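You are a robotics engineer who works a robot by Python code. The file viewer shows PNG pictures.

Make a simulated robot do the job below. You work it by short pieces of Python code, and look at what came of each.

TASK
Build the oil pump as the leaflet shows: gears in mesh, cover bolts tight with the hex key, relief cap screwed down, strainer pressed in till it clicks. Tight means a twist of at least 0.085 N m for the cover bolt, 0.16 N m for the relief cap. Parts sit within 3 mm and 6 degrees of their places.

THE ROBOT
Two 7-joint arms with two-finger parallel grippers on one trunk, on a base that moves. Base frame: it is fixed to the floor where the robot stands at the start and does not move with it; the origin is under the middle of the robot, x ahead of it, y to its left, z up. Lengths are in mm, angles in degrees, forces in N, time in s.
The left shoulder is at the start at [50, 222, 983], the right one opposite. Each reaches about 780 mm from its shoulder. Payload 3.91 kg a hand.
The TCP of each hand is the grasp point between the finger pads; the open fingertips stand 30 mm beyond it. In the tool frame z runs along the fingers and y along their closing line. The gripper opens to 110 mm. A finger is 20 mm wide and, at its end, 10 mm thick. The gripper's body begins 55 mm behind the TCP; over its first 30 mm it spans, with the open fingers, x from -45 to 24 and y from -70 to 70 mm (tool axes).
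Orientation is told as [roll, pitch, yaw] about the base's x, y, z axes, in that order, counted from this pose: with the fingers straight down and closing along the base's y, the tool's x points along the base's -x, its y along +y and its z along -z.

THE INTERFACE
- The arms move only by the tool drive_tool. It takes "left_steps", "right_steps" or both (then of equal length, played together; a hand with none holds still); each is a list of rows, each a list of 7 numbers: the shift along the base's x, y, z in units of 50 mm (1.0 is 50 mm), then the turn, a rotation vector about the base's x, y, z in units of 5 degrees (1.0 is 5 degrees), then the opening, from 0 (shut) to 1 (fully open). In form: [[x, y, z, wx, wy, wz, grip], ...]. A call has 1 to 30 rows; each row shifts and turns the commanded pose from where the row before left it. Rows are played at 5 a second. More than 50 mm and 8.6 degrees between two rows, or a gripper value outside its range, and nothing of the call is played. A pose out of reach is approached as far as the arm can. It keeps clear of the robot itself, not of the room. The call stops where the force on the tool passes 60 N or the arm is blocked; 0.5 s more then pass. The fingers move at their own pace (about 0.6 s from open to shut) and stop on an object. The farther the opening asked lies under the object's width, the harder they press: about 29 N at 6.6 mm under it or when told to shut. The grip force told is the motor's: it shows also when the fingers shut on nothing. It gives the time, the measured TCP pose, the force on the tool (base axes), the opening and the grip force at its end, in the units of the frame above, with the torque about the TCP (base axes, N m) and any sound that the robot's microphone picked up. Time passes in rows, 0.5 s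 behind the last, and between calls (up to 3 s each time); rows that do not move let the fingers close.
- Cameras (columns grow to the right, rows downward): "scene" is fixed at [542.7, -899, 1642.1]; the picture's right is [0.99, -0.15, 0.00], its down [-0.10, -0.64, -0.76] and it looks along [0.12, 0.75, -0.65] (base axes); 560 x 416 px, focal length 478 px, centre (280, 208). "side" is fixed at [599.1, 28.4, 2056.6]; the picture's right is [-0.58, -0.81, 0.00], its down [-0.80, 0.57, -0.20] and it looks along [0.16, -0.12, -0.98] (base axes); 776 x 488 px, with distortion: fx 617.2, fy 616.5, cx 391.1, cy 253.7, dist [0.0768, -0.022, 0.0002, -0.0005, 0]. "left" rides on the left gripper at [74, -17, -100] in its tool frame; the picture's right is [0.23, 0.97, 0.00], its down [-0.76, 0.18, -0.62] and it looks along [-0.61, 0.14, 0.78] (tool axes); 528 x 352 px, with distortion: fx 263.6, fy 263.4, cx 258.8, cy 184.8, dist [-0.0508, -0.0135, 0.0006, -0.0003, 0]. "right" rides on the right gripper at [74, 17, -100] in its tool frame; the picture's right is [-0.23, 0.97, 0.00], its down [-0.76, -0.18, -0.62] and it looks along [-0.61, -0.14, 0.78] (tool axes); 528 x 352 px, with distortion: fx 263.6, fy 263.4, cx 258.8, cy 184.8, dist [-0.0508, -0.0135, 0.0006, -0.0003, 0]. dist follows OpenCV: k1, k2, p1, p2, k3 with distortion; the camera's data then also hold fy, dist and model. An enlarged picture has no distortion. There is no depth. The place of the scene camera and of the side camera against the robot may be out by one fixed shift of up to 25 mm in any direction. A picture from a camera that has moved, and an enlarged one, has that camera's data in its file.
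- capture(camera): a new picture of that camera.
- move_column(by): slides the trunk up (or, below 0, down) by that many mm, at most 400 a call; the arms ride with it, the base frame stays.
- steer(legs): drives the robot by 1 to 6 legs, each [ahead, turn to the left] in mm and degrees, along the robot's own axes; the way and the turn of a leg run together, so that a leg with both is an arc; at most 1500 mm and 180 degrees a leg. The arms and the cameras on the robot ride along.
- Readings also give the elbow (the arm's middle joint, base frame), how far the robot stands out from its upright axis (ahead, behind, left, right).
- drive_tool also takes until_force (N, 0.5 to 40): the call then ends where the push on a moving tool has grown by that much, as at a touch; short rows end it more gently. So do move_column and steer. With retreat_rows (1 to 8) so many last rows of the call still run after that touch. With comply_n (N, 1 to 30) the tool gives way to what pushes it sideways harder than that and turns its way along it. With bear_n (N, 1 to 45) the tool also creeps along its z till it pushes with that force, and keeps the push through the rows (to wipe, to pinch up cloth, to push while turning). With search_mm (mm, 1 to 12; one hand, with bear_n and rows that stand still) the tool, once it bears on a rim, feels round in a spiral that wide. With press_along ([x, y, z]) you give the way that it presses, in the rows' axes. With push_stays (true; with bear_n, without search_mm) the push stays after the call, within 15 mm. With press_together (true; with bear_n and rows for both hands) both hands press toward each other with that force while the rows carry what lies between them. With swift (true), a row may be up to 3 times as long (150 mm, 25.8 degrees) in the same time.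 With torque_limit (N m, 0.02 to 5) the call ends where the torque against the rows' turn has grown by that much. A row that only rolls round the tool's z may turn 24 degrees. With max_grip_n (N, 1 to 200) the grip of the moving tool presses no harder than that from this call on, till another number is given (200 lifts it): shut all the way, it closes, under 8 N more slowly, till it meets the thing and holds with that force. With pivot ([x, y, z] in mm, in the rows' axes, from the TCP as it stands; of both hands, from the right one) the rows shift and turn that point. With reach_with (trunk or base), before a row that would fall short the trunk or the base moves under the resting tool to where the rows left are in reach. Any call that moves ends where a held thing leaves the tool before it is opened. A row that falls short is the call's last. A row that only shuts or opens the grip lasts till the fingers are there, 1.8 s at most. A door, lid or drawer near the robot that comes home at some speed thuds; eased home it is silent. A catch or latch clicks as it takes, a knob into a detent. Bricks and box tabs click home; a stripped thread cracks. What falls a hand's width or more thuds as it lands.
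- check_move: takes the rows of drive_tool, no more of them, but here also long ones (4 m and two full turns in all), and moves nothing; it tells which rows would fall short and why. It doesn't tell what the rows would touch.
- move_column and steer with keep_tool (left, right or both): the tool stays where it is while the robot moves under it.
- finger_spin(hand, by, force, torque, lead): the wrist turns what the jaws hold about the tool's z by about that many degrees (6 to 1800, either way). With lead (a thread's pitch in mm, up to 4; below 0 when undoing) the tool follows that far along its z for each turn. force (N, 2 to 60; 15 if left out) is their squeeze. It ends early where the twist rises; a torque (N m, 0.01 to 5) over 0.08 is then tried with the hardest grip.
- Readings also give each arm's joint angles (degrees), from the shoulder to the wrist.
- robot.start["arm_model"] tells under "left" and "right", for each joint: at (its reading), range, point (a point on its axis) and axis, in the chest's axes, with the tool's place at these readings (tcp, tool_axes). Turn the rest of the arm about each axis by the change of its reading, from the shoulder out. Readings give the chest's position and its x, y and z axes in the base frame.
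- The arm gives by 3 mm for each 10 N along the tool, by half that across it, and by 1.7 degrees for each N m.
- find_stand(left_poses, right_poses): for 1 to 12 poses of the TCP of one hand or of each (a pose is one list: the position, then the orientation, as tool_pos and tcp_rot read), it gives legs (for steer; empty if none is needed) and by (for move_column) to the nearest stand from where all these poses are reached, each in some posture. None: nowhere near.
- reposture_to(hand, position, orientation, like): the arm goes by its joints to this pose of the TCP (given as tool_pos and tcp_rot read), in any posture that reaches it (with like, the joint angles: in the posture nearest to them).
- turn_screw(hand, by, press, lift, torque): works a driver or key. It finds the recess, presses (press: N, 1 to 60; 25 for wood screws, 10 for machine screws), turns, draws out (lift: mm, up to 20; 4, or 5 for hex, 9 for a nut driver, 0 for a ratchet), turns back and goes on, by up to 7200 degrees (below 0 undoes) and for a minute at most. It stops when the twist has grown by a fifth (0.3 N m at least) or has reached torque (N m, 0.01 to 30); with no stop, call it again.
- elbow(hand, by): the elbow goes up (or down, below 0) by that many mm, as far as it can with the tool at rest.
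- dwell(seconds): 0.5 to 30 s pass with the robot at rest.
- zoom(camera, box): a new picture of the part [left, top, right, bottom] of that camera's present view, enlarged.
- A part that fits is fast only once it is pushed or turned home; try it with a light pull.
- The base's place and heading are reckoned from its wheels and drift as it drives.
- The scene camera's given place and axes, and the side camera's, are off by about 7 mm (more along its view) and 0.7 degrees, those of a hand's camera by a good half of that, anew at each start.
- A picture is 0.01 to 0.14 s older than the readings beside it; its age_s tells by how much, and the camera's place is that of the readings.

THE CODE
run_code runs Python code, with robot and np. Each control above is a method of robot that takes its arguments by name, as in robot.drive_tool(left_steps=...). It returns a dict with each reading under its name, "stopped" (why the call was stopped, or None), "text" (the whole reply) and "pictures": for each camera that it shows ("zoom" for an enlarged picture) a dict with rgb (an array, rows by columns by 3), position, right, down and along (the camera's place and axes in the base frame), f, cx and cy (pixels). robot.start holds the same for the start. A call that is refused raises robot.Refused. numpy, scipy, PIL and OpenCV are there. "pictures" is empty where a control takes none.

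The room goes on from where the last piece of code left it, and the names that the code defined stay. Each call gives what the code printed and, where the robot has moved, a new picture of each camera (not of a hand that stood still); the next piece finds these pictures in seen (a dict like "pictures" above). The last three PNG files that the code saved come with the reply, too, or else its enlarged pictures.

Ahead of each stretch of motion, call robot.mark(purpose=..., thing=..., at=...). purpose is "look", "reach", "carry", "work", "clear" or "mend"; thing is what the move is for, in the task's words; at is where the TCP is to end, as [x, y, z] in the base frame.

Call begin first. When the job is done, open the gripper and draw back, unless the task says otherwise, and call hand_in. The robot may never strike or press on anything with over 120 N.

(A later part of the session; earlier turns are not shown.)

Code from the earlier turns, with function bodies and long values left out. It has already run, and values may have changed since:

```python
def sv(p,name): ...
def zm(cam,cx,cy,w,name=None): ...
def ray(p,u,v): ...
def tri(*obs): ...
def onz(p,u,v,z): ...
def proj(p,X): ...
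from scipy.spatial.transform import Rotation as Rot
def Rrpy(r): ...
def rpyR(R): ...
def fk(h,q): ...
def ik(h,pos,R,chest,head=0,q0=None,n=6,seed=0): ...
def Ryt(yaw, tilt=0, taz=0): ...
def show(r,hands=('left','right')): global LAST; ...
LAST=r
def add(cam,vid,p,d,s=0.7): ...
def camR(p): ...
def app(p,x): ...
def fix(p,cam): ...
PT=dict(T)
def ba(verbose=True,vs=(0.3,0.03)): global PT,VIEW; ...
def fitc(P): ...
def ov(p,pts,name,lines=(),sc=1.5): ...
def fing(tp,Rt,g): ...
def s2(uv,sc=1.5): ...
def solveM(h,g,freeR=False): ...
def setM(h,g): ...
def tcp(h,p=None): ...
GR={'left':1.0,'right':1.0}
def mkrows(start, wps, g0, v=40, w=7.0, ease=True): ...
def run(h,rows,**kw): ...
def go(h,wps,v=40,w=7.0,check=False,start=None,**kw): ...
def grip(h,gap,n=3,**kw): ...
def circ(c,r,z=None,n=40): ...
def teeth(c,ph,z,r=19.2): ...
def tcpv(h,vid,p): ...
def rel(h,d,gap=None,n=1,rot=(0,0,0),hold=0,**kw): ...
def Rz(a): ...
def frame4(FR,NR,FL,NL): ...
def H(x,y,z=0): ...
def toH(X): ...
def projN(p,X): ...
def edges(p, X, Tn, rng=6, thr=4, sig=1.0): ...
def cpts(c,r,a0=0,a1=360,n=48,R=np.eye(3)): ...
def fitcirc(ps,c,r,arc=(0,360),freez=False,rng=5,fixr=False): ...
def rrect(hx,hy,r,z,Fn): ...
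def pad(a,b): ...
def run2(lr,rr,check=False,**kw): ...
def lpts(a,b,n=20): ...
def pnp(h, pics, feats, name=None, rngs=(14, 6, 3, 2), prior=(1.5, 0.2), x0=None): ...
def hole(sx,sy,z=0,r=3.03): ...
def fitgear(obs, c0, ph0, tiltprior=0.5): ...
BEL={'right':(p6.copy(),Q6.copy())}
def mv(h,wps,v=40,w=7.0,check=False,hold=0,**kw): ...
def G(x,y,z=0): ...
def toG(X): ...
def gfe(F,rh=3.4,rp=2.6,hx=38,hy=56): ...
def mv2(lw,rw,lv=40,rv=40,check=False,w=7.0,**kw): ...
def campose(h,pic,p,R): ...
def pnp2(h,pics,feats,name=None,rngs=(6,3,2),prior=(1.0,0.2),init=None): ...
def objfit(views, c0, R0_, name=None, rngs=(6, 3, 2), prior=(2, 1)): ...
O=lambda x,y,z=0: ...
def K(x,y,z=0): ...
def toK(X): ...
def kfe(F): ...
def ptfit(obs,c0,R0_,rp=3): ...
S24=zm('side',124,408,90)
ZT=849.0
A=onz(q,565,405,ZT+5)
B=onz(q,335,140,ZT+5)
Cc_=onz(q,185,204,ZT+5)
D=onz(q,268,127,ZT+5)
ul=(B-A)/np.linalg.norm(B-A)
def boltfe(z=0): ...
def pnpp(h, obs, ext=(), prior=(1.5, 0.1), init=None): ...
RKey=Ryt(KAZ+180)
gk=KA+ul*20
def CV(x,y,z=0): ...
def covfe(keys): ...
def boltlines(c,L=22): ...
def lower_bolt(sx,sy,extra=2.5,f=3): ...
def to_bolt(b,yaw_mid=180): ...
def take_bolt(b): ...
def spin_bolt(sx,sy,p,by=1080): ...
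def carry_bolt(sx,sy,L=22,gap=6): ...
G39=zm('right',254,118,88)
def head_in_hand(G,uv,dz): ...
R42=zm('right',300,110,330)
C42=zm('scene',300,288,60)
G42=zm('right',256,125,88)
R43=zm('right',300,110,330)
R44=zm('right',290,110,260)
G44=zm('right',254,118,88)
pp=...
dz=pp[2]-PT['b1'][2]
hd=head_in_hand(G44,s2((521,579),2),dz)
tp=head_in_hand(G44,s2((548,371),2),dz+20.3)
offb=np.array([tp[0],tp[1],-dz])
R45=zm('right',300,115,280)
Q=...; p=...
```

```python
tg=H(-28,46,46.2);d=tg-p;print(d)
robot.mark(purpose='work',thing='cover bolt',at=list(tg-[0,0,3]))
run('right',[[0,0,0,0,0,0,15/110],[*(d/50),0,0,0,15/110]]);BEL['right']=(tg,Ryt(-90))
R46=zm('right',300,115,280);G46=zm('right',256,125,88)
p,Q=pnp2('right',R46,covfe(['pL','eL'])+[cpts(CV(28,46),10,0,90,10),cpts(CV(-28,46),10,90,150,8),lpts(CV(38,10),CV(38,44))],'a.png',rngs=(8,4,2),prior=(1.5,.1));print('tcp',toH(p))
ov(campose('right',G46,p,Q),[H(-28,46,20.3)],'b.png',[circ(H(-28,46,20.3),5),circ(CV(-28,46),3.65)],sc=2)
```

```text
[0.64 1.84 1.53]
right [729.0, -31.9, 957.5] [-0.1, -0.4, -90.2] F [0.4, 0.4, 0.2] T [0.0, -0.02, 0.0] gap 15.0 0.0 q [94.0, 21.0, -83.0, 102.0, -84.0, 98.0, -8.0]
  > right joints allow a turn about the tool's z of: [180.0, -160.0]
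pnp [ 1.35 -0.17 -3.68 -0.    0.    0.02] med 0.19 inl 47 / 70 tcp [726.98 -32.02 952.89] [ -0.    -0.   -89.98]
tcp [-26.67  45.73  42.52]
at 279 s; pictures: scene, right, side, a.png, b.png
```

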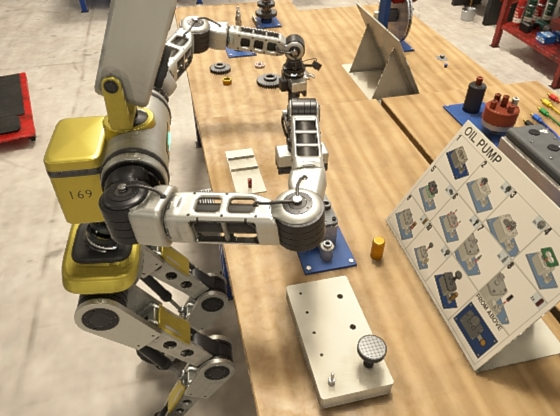

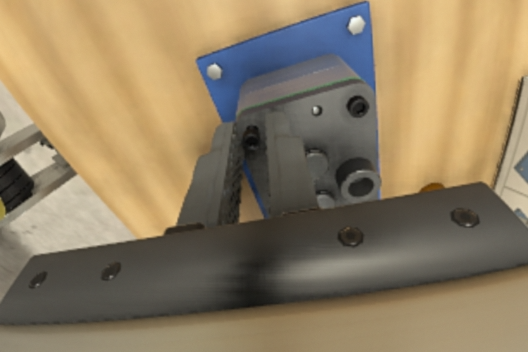

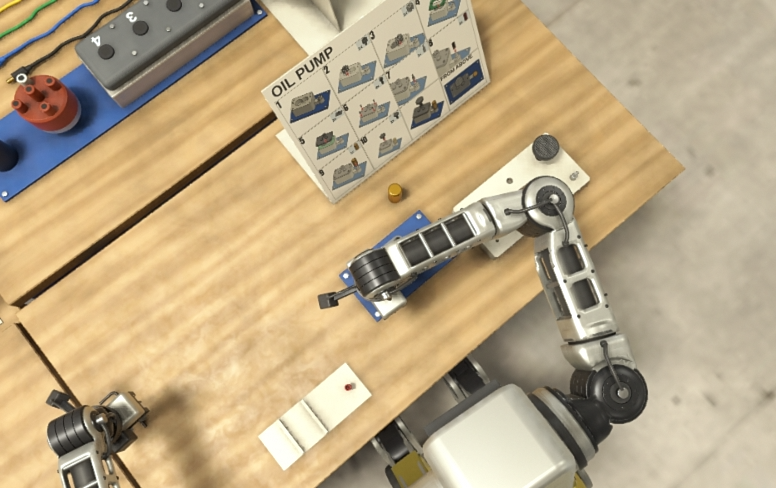

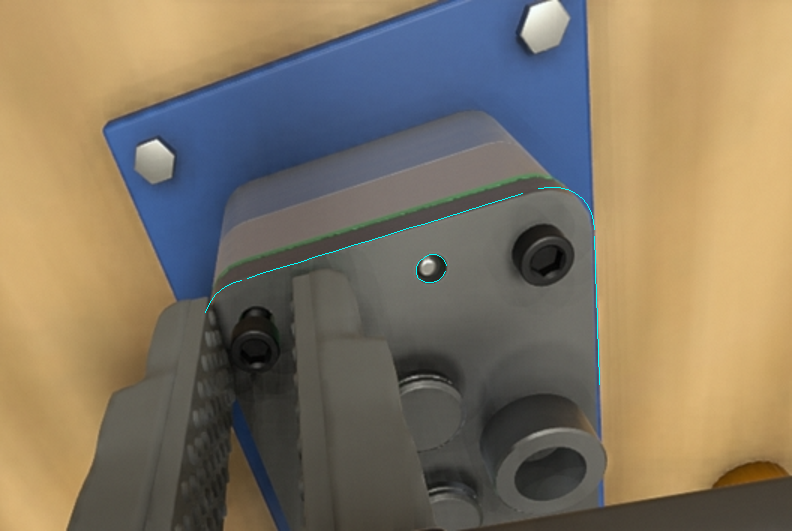

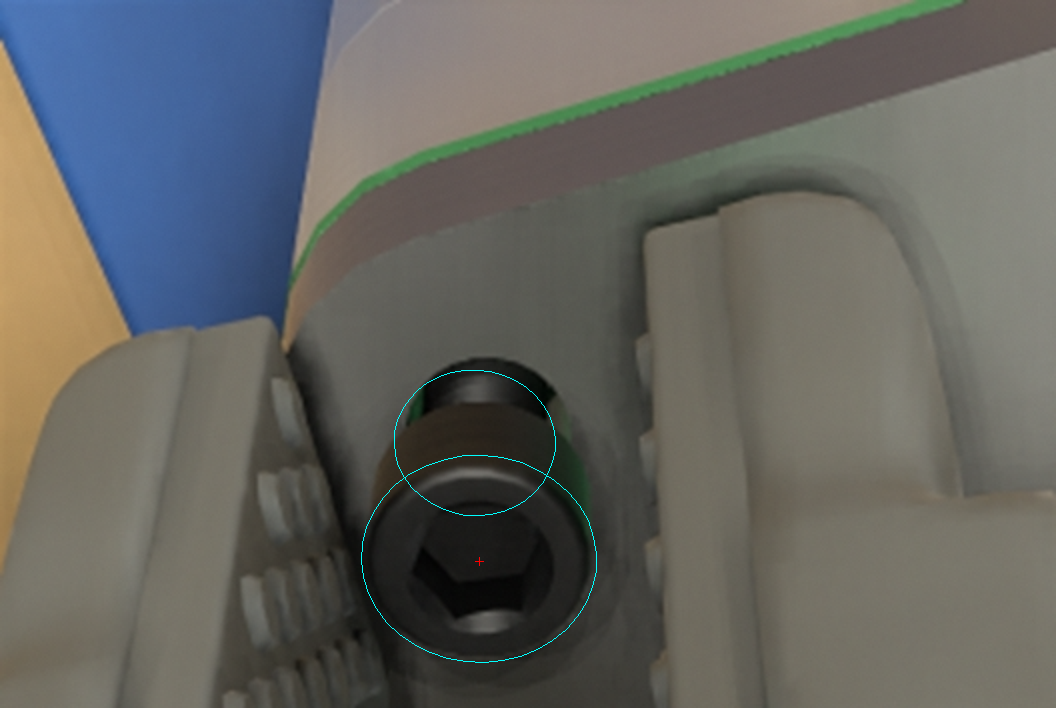

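```python
p,Q=pnpp('right',[(R46,PT['plate_NL'],s2((153,162))),(R46,PT['plate_FL'],s2((545,28))),(R46,H(28,46,17.4),s2((546,261))),(R46,PT['pinL_top'],s2((428,267)))],prior=(2,.15));print(toH(p),rpyR(Q))
ov(campose('right',G46,p,Q),[H(-28,46,20.3)],'b.png',[circ(H(-28,46,20.3),5),circ(CV(-28,46),3.65)],sc=2)
```

```text
pnpp [ 1.68  1.71 -0.87  0.04  0.03  0.04] res [ 0.8 -0.1 -1.3 -0.6  1.2  1.  -0.7 -0.7]
[-26.19  47.57  45.33] [ -0.03   0.04 -89.96]
at 279 s; pictures: b.png
```

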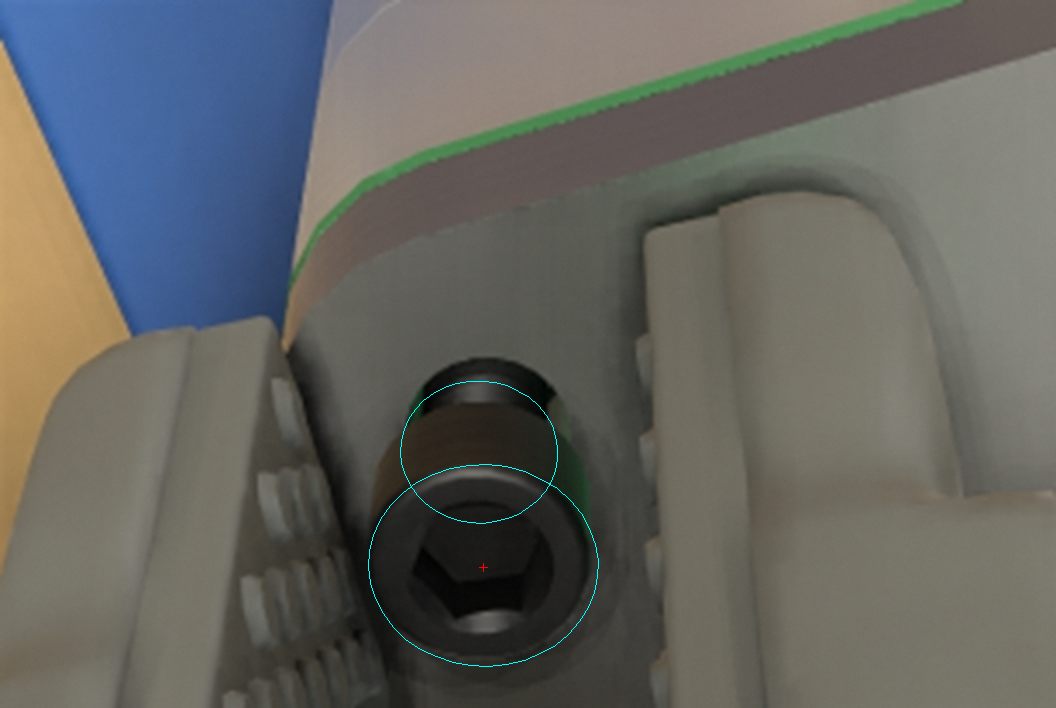

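```python
d=tg-p;print(d)
run('right',[[*(d/50),0,0,0,15/110]]);BEL['right']=(tg,Ryt(-90))
R47=zm('right',300,115,280);G47=zm('right',256,125,88)
ov(campose('right',R47,*BEL['right']),[PT['plate_NL'],PT['plate_FL'],H(28,46,17.4),PT['pinL_top']],'a.png')
ov(campose('right',G47,*BEL['right']),[H(-28,46,20.3)],'b.png',[circ(H(-28,46,20.3),5)],sc=2)
```

```text
[-1.68 -1.71  0.87]
right [725.8, -34.3, 957.9] [-0.2, -0.3, -90.1] F [-0.7, 0.4, 0.0] T [-0.01, 0.04, -0.01] gap 15.0 0.1 q [94.0, 22.0, -83.0, 103.0, -84.0, 98.0, -8.0]
  > right joints allow a turn about the tool's z of: [180.0, -160.0]
at 279 s; pictures: scene, side, a.png, b.png
```

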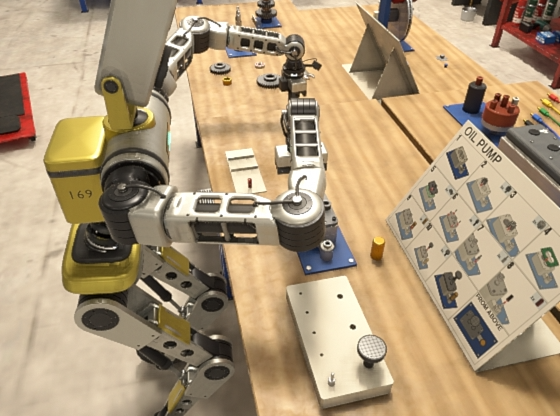

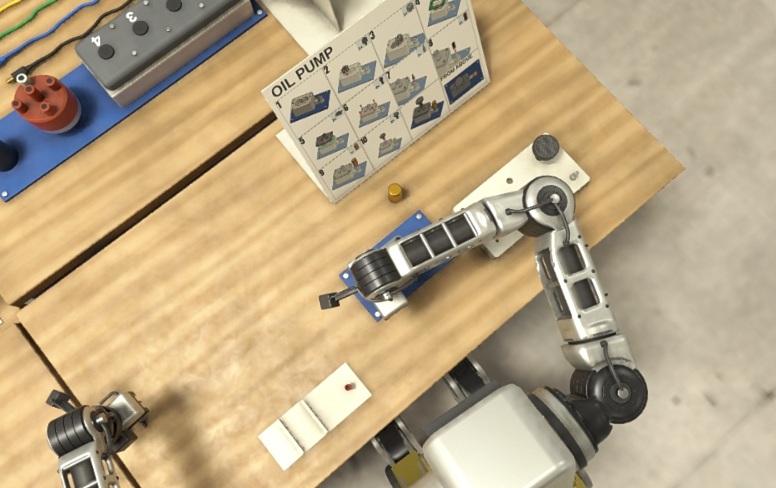

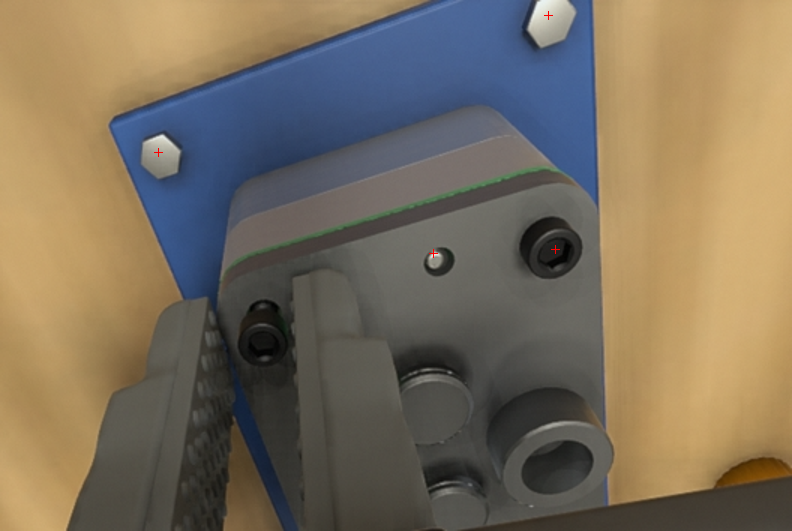

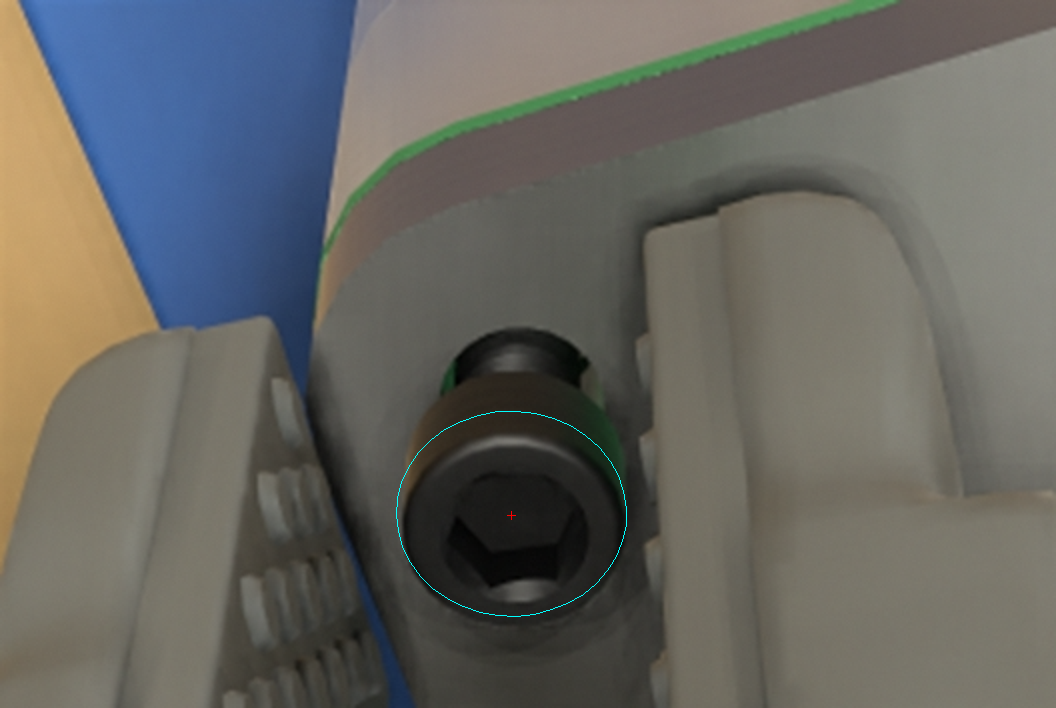

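```python
r=spin_bolt(-1,1,tg+[0,0.6,0])
R48=zm('right',300,115,280)
ov(campose('right',R48,*BEL['right']),[PT['plate_NL'],PT['plate_FL'],H(28,46,17.4),H(28,46,15.3),H(-28,46,17.4),PT['pinL_top']],'a.png')
L48=zm('left',275,90,260);ov(campose('left',L48,*BEL['left']),[A,B,Cc_,D],'b.png',sc=2)
C48=zm('scene',300,108,50);ov(fix(C48,'scene'),[A,B,Cc_,D],'c.png',fing(*BEL['left'],21),sc=2)
```

```text
right [725.6, -34.2, 955.8] [0.0, -1.2, -91.0] F [-0.2, -0.6, 0.4] T [0.05, 0.02, 0.01] gap 16.6 0.0 q [89.0, 20.0, -77.0, 103.0, -88.0, 103.0, -6.0]
  > fingers rolled: 1080.0
  > strokes: 8
at 341 s; pictures: scene, side, a.png, b.png, c.png
```

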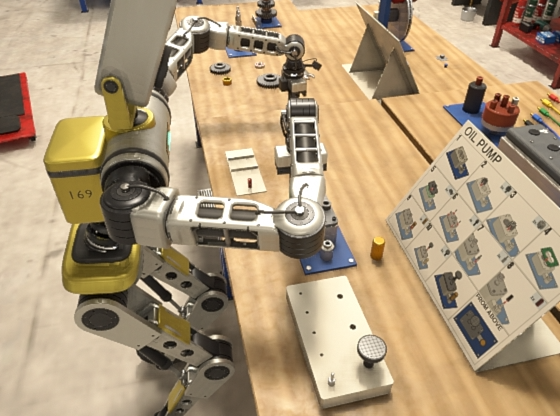

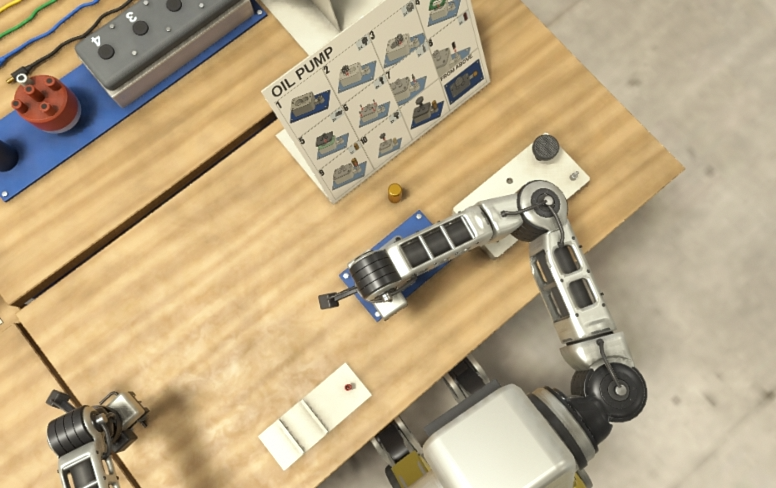

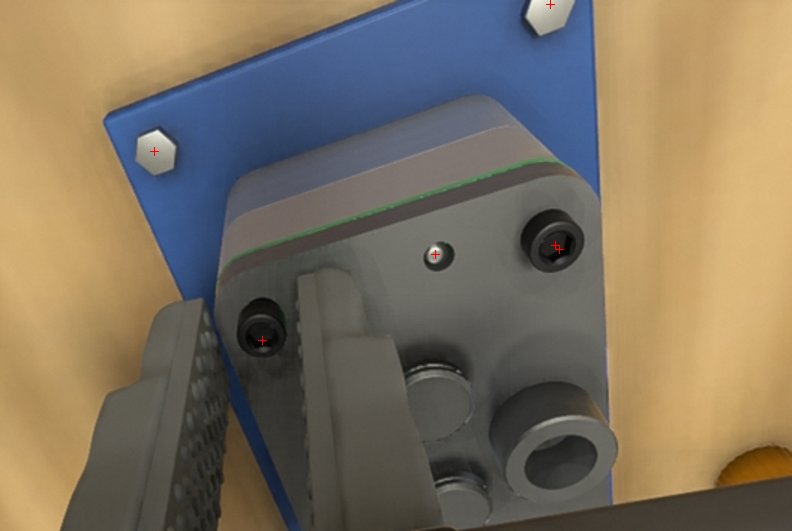

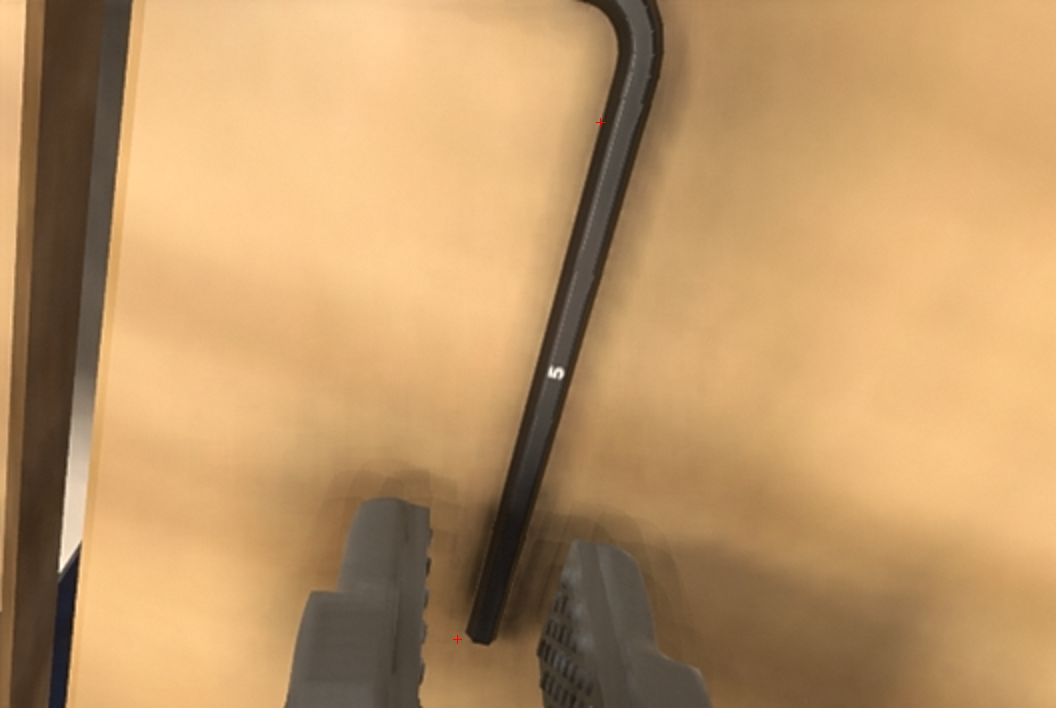

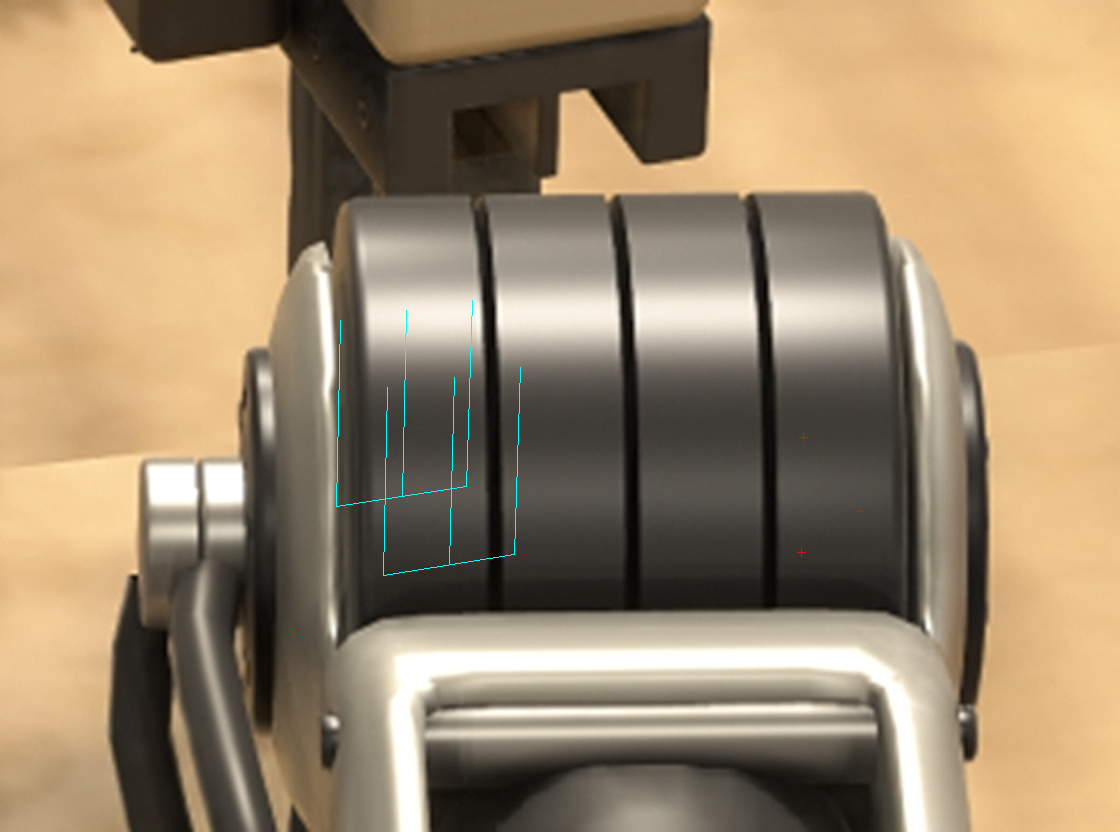

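```python
RHO=np.array([[0,-1,0],[0,0,-1],[1,0,0]],float)  # columns: x up, y -X, z -Y
print(np.linalg.det(RHO))
KT=np.array([820,30,945.])  # key tip at the hand-over
pLH=KT+[0,29.2,20]
chest=np.array([334.5,0.5,1082])
o=ik('left',pLH,RHO,chest,q0=np.array(LAST['left_joint angles']),n=1)[0];print(o)
o=ik('right',KT+[0,0,88],Ryt(0),chest,q0=np.array(LAST['right_joint angles']),n=1)[0];print(o)
from scipy.spatial.transform import Slerp
def Rmix(a,b,t): return Rot.from_rotvec(Rot.from_matrix(b@a.T).as_rotvec()*t).as_matrix()@a
lw=[(gk+[0,0,25],RKey,None),(gk+[0,-40,85],Rmix(RKey,RHO,.15),None),(pLH+[-5,130,25],Rmix(RKey,RHO,.85),None),(pLH,RHO,None)]
print(robot.check_move(left_steps=mkrows(BEL['left'],lw,0,[14,30,40,30],8))['text'])
p=BEL['right'][0]
rw=[(p+[0,0,22],None,None),(p+[20,15,75],Ryt(-65),20),(KT+[0,0,150],Ryt(0),24)]
robot.mark(purpose='reach',thing='hex key',at=list(KT+[0,0,150]))
mv('right',rw,v=[16,30,35],w=8.3);print(LAST['right_elbow'])
C49=zm('scene',300,108,50);ov(fix(C49,'scene'),[A,B,Cc_,D],'c.png',fing(*BEL['left'],21),sc=2)
C49b=zm('scene',318,212,60);ov(fix(C49b,'scene'),[],'b.png',[circ(H(28*a,46*b,17.3),5) for a in(1,-1) for b in(1,-1)],sc=2)
```

```text
1.0
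(np.False_, np.float64(-56.83279461551102), array([ 51.65,  40.58, -54.4 ,  87.17, -33.02,  54.22, -82.57]), array([577.25, 403.99, 944.36]))
(np.False_, np.float64(-22.011526617781612), array([ 113.88,    1.14, -100.3 ,   62.06,  -64.46,   92.99, -120.59]), array([ 658.37, -207.97, 1199.44]))
every row is in reach
right [820.5, 28.3, 1097.0] [0.1, 0.2, 0.1] F [0.0, 0.9, 0.7] T [0.04, 0.01, 0.03] gap 24.0 0.0 q [111.0, -2.0, -84.0, 53.0, -76.0, 107.0, -122.0]
  > right joints allow a turn about the tool's z of: [300.0, -50.0]
   aim [ 820.   30. 1095.] cam [ 818.04   30.42 1096.46]
[660.8, -192.3, 1196.6]
at 344 s; pictures: scene, right, side, c.png, b.png
```

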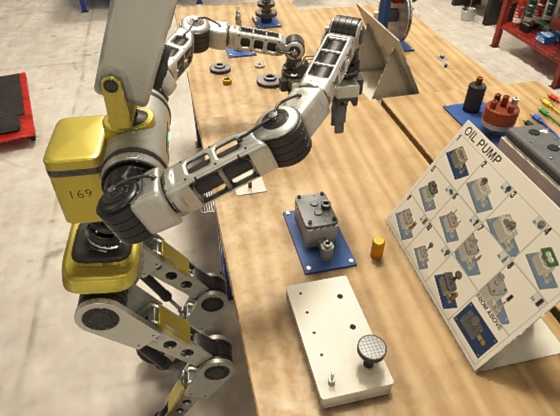

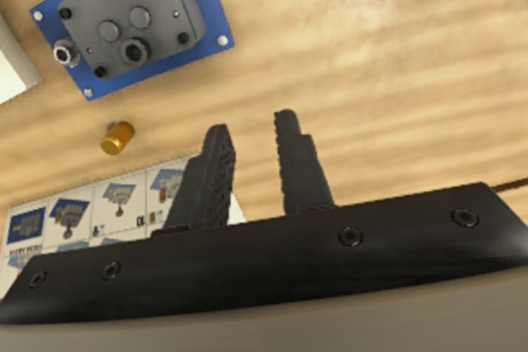

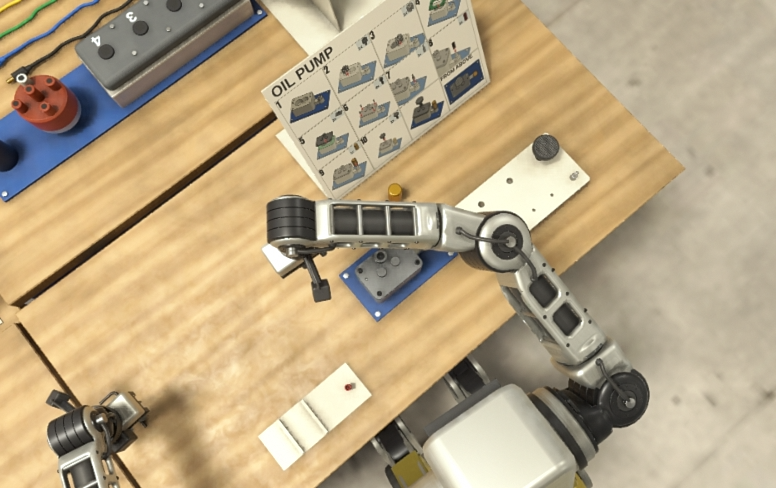

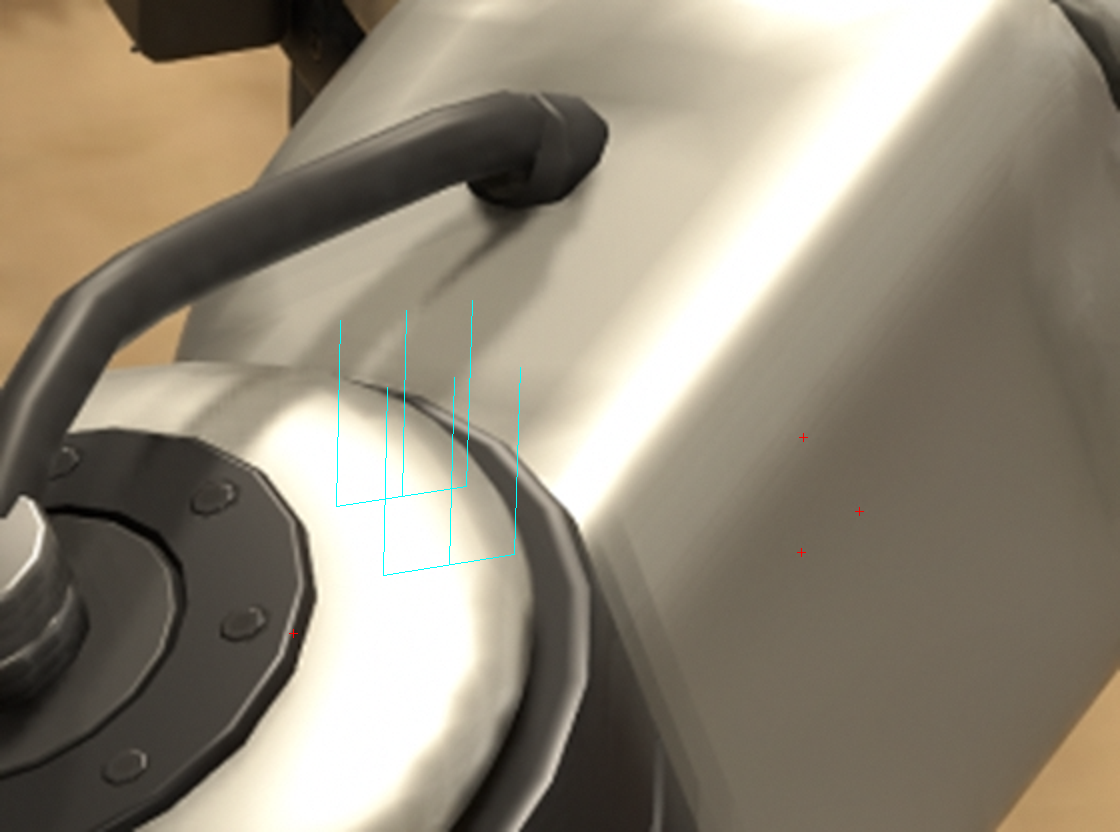

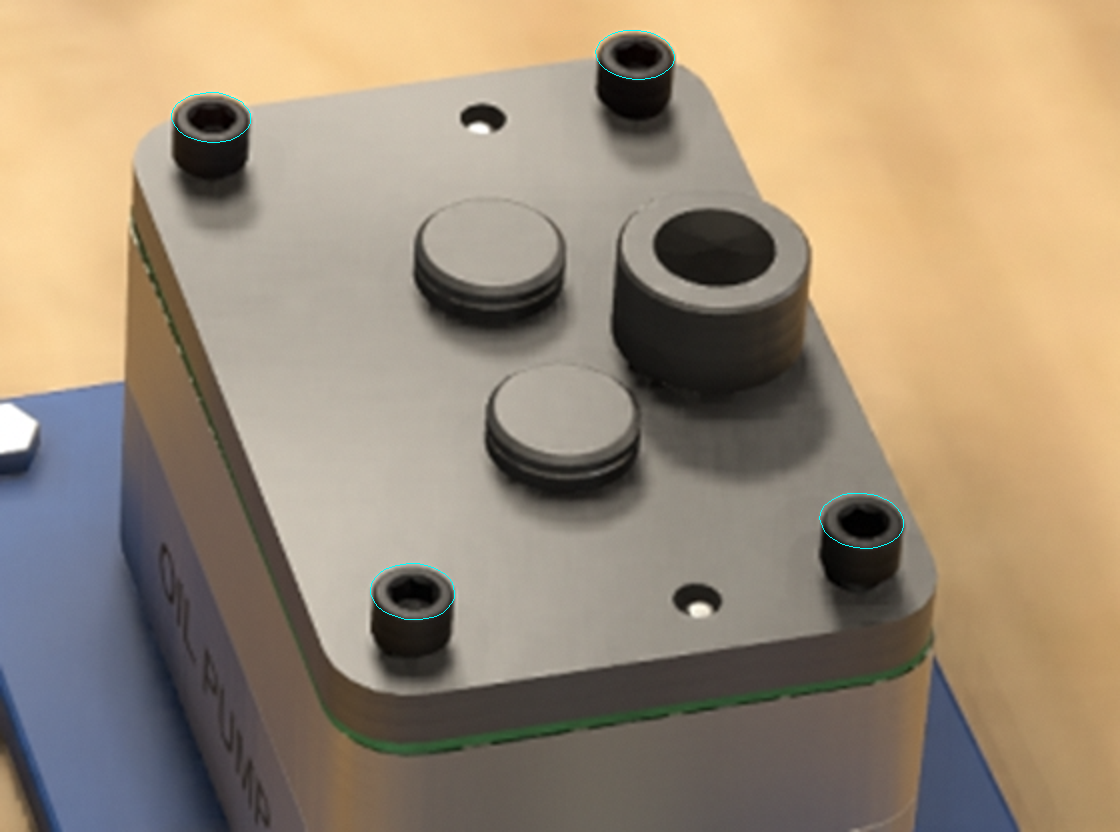

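```python
M5=onz(fix(S24,'side'),426,247,ZT+5);print(M5,(M5-A)@ul,(M5-A)@np.cross([0,0,1],ul))
L49=zm('left',275,80,260)
qq=campose('left',L48,*BEL['left'])
p,Q=pnpp('left',[(L48,A,s2((480,639),2)),(L48,M5,s2((556,373),2))],prior=(2,.2),init=(np.array([801.3,464.5,896.3]),Rrpy([-0.3,0.3,-171.2])))
print(p,rpyR(Q));ov(campose('left',L49,p,Q),[A,B,Cc_,D,M5],'a.png',[[A,A+ul*91]],sc=2)
```

```text
[829.23 468.16 854.  ] 47.076103435348074 0.2934386208046693
pnpp [-0.15  2.6   1.62  0.01  0.03  0.01] res [-0.1  0.6 -0.1 -0.5]
[801.15 467.1  897.92] [  -0.32    0.28 -171.19]
at 344 s; pictures: a.png
```

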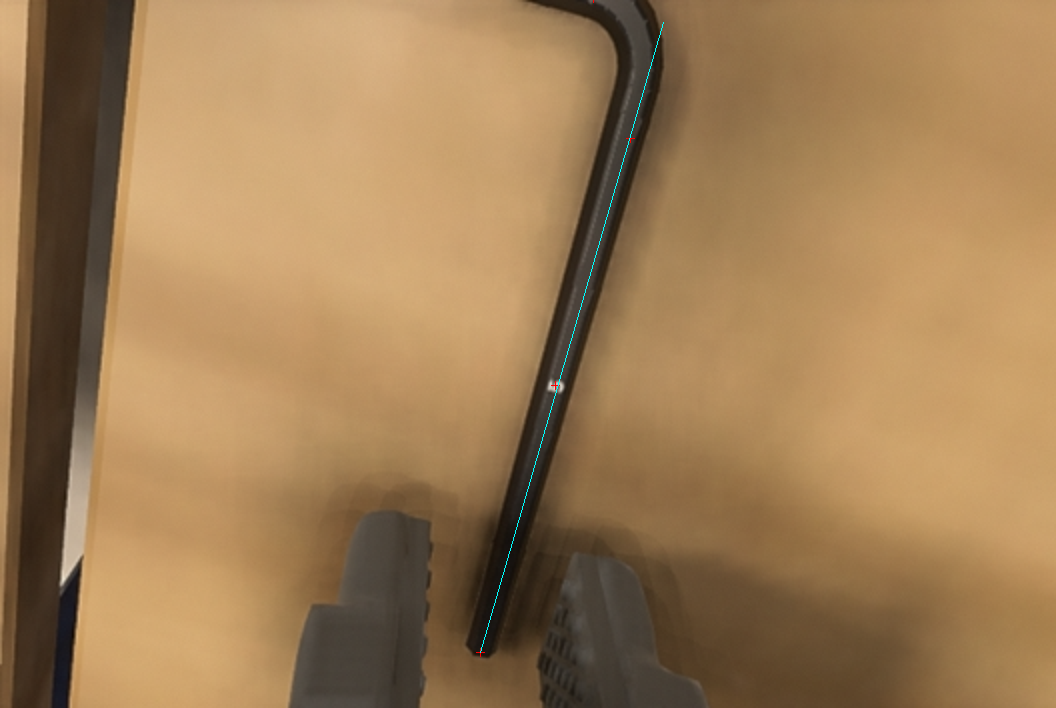

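```python
BEL['left']=(p,Q)
robot.mark(purpose='reach',thing='hex key',at=list(gk))
rows=mkrows(BEL['left'],[(gk+[0,0,8],RKey,15)],GR['left'],5,ease=False)+[[0,0,-2.0/50,0,0,0,15/110]]*5
r=run('left',rows,until_force=2.5)
BEL['left']=(gk-[0,0,.8],RKey)
L50=zm('left',275,90,260);ov(campose('left',L50,*BEL['left']),[A,B,M5],'a.png',[[A,A+ul*91]],sc=2)
```

```text
STOPPED stopped in row 7 (left hand): the force on the tool changed by as much as was asked; the commanded pose now lies on the row's line, as far along as the tool got
left [803.0, 459.3, 880.4] [-0.1, 0.3, -171.2] F [0.2, 0.5, 0.8] T [-0.01, 0.01, -0.01] gap 15.2 0.2 q [110.0, 65.0, -123.0, 78.0, -79.0, 78.0, 18.0]
  > left joints allow a turn about the tool's z of: [190.0, -150.0]
  > stopped in row 7 (left hand): the force on the tool changed by as much as was asked; the commanded pose now lies on the row's line, as far along as the tool got
at 346 s; pictures: scene, left, side, a.png
```

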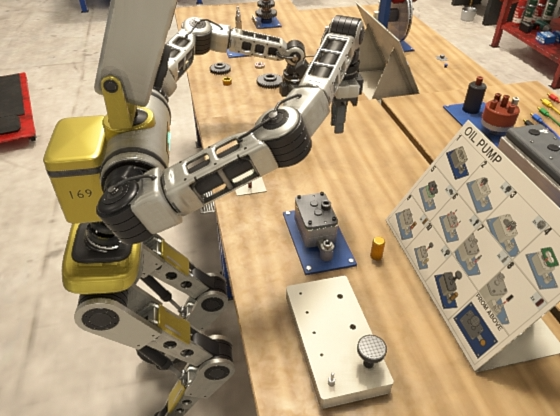

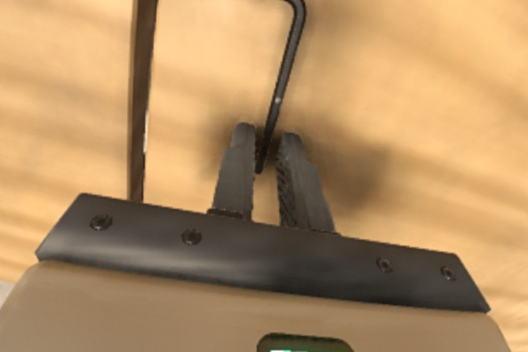

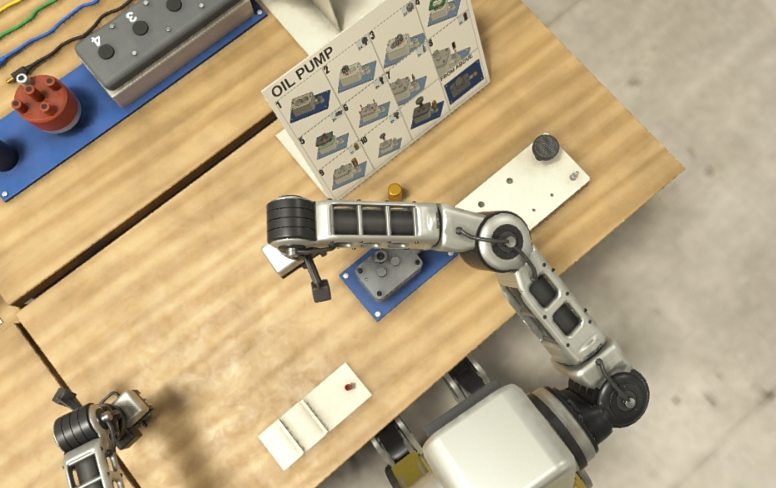

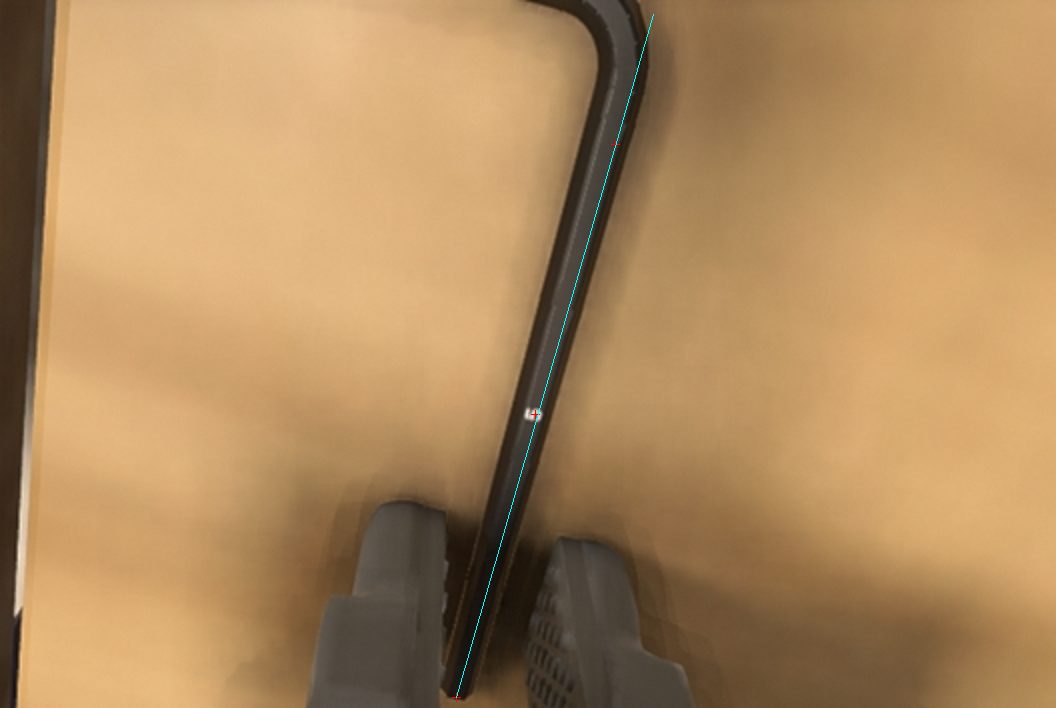

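```python
run('left',[[0,0,0.3/50,0,0,0,9/110],[0,0,0,0,0,0,0],[0,0,0,0,0,0,0]])
L51=zm('left',270,90,280);ov(campose('left',L51,*BEL['left']),[A,B,M5,Cc_,D],'a.png',[[A,A+ul*91]],sc=2)
robot.mark(purpose='carry',thing='hex key',at=list(pLH))
p0=BEL['left'][0]
mv('left',[(p0+[0,0,22],None,None)],v=12)
L52=zm('left',270,90,280);ov(campose('left',L52,p0,RKey),[A,B,M5,Cc_,D],'b.png',[[A,A+ul*91]],sc=2)
```

```text
left [803.0, 459.3, 880.4] [0.0, 0.4, -171.2] F [-0.5, -0.5, 0.6] T [-0.01, -0.04, -0.04] gap 4.3 29.0 q [110.0, 65.0, -123.0, 78.0, -79.0, 78.0, 18.0]
  > left joints allow a turn about the tool's z of: [190.0, -150.0]
left [801.1, 460.0, 901.6] [-0.1, 0.3, -171.3] F [-0.1, 0.1, -0.8] T [0.01, -0.04, -0.05] gap 4.3 28.9 q [113.0, 65.0, -122.0, 78.0, -79.0, 81.0, 18.0]
  > left joints allow a turn about the tool's z of: [190.0, -150.0]
   aim [802.52 463.7  902.7 ] cam [801.05 459.59 902.43]
at 349 s; pictures: scene, left, side, a.png, b.png
```

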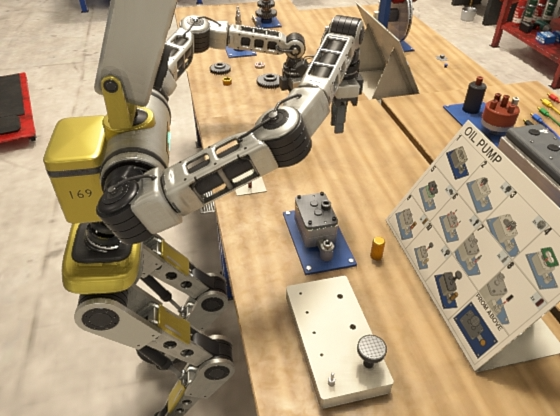

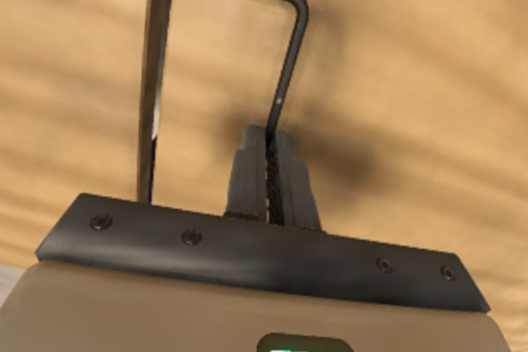

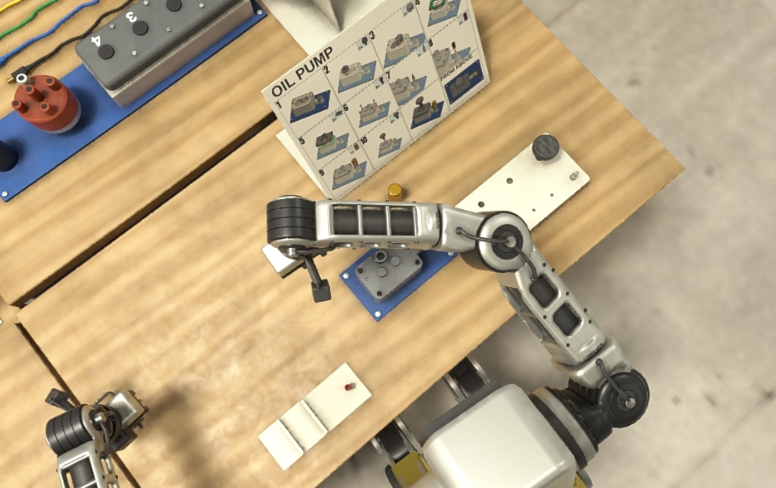

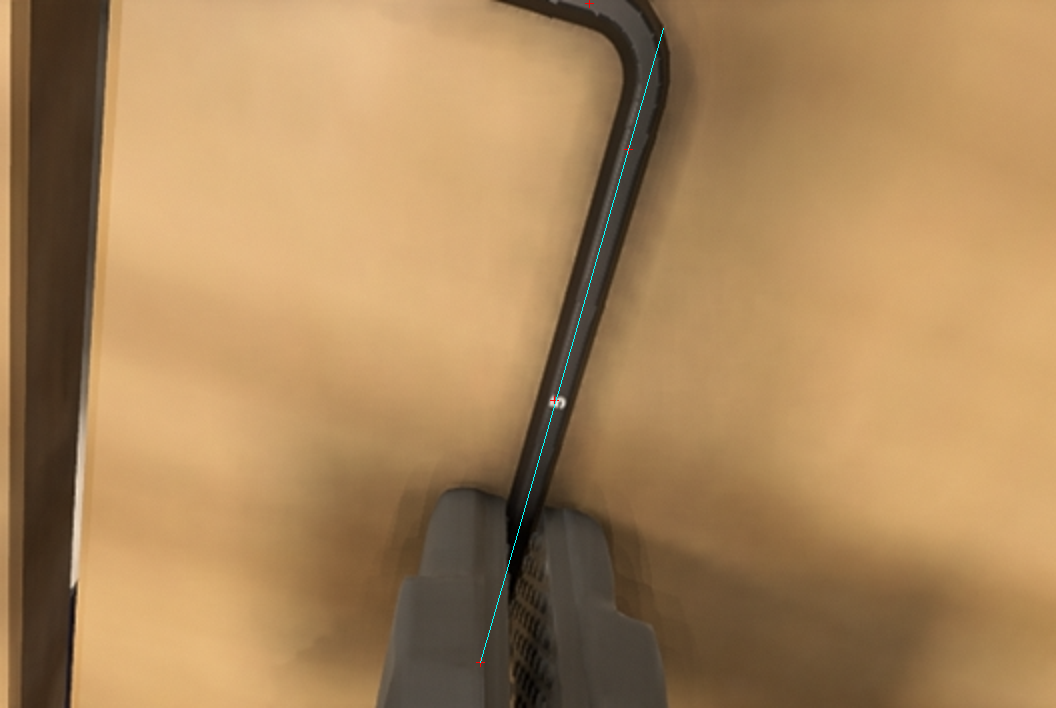

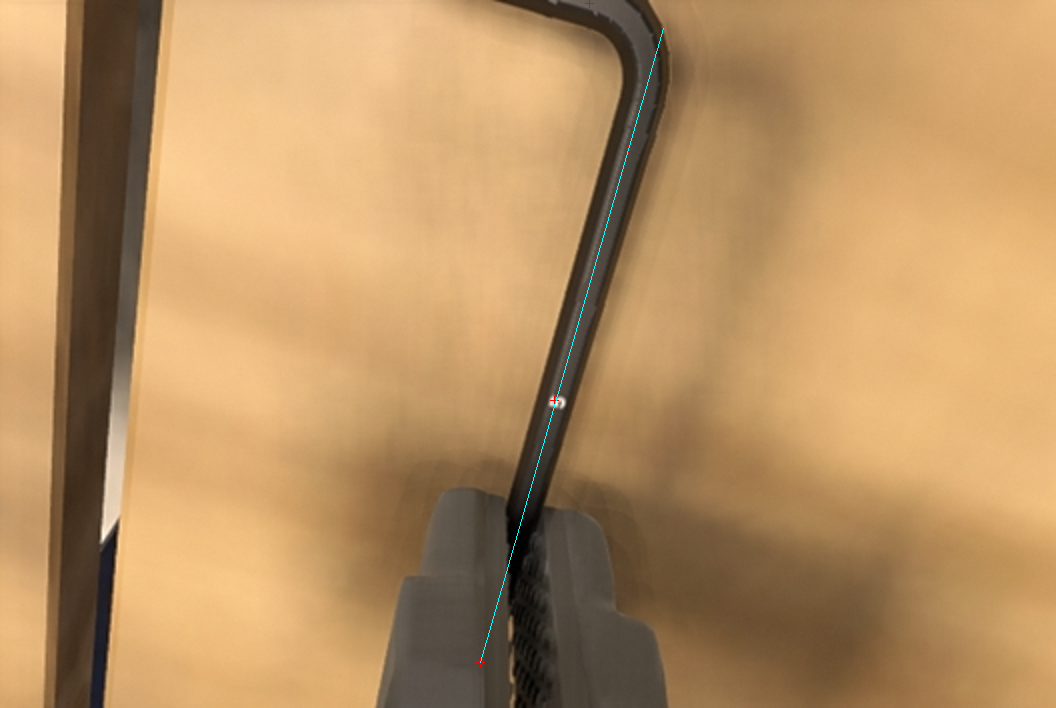

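```python
lw=[(gk+[0,-40,85],Rmix(RKey,RHO,.15),None),(pLH+[-5,120,15],Rmix(RKey,RHO,.85),None),(pLH+[0,30,0],RHO,None),(pLH,RHO,None)]
mv('left',lw,v=[30,40,30,18],w=8);print(LAST['left_elbow'])
C53=zm('scene',338,155,80);R53=zm('right',255,110,200);L53=zm('left',270,90,280,'c.png')
def keyl(tip,R=np.eye(3)): return [[tip+R@np.array(v,float) for v in([0,0,0],[0,0,91.2],[32.3,0,91.2])]]
ov(fix(C53,'scene'),[KT],'a.png',keyl(KT)+fing(*BEL['right'],25),sc=2)
ov(campose('right',R53,*BEL['right']),[KT],'b.png',keyl(KT),sc=2)
```

```text
left [820.2, 56.2, 966.0] [-175.7, 89.9, -85.6] F [0.1, -0.4, -1.1] T [0.0, 0.0, 0.02] gap 4.3 28.9 q [72.0, 45.0, -87.0, 86.0, -3.0, 49.0, -104.0]
  > left joints allow a turn about the tool's z of: [100.0, -310.0]
   aim [820.   59.2 965. ] cam [819.39  55.   966.78]
[595.3, 417.4, 1023.0]
at 353 s; pictures: scene, left, side, c.png, a.png, b.png
```

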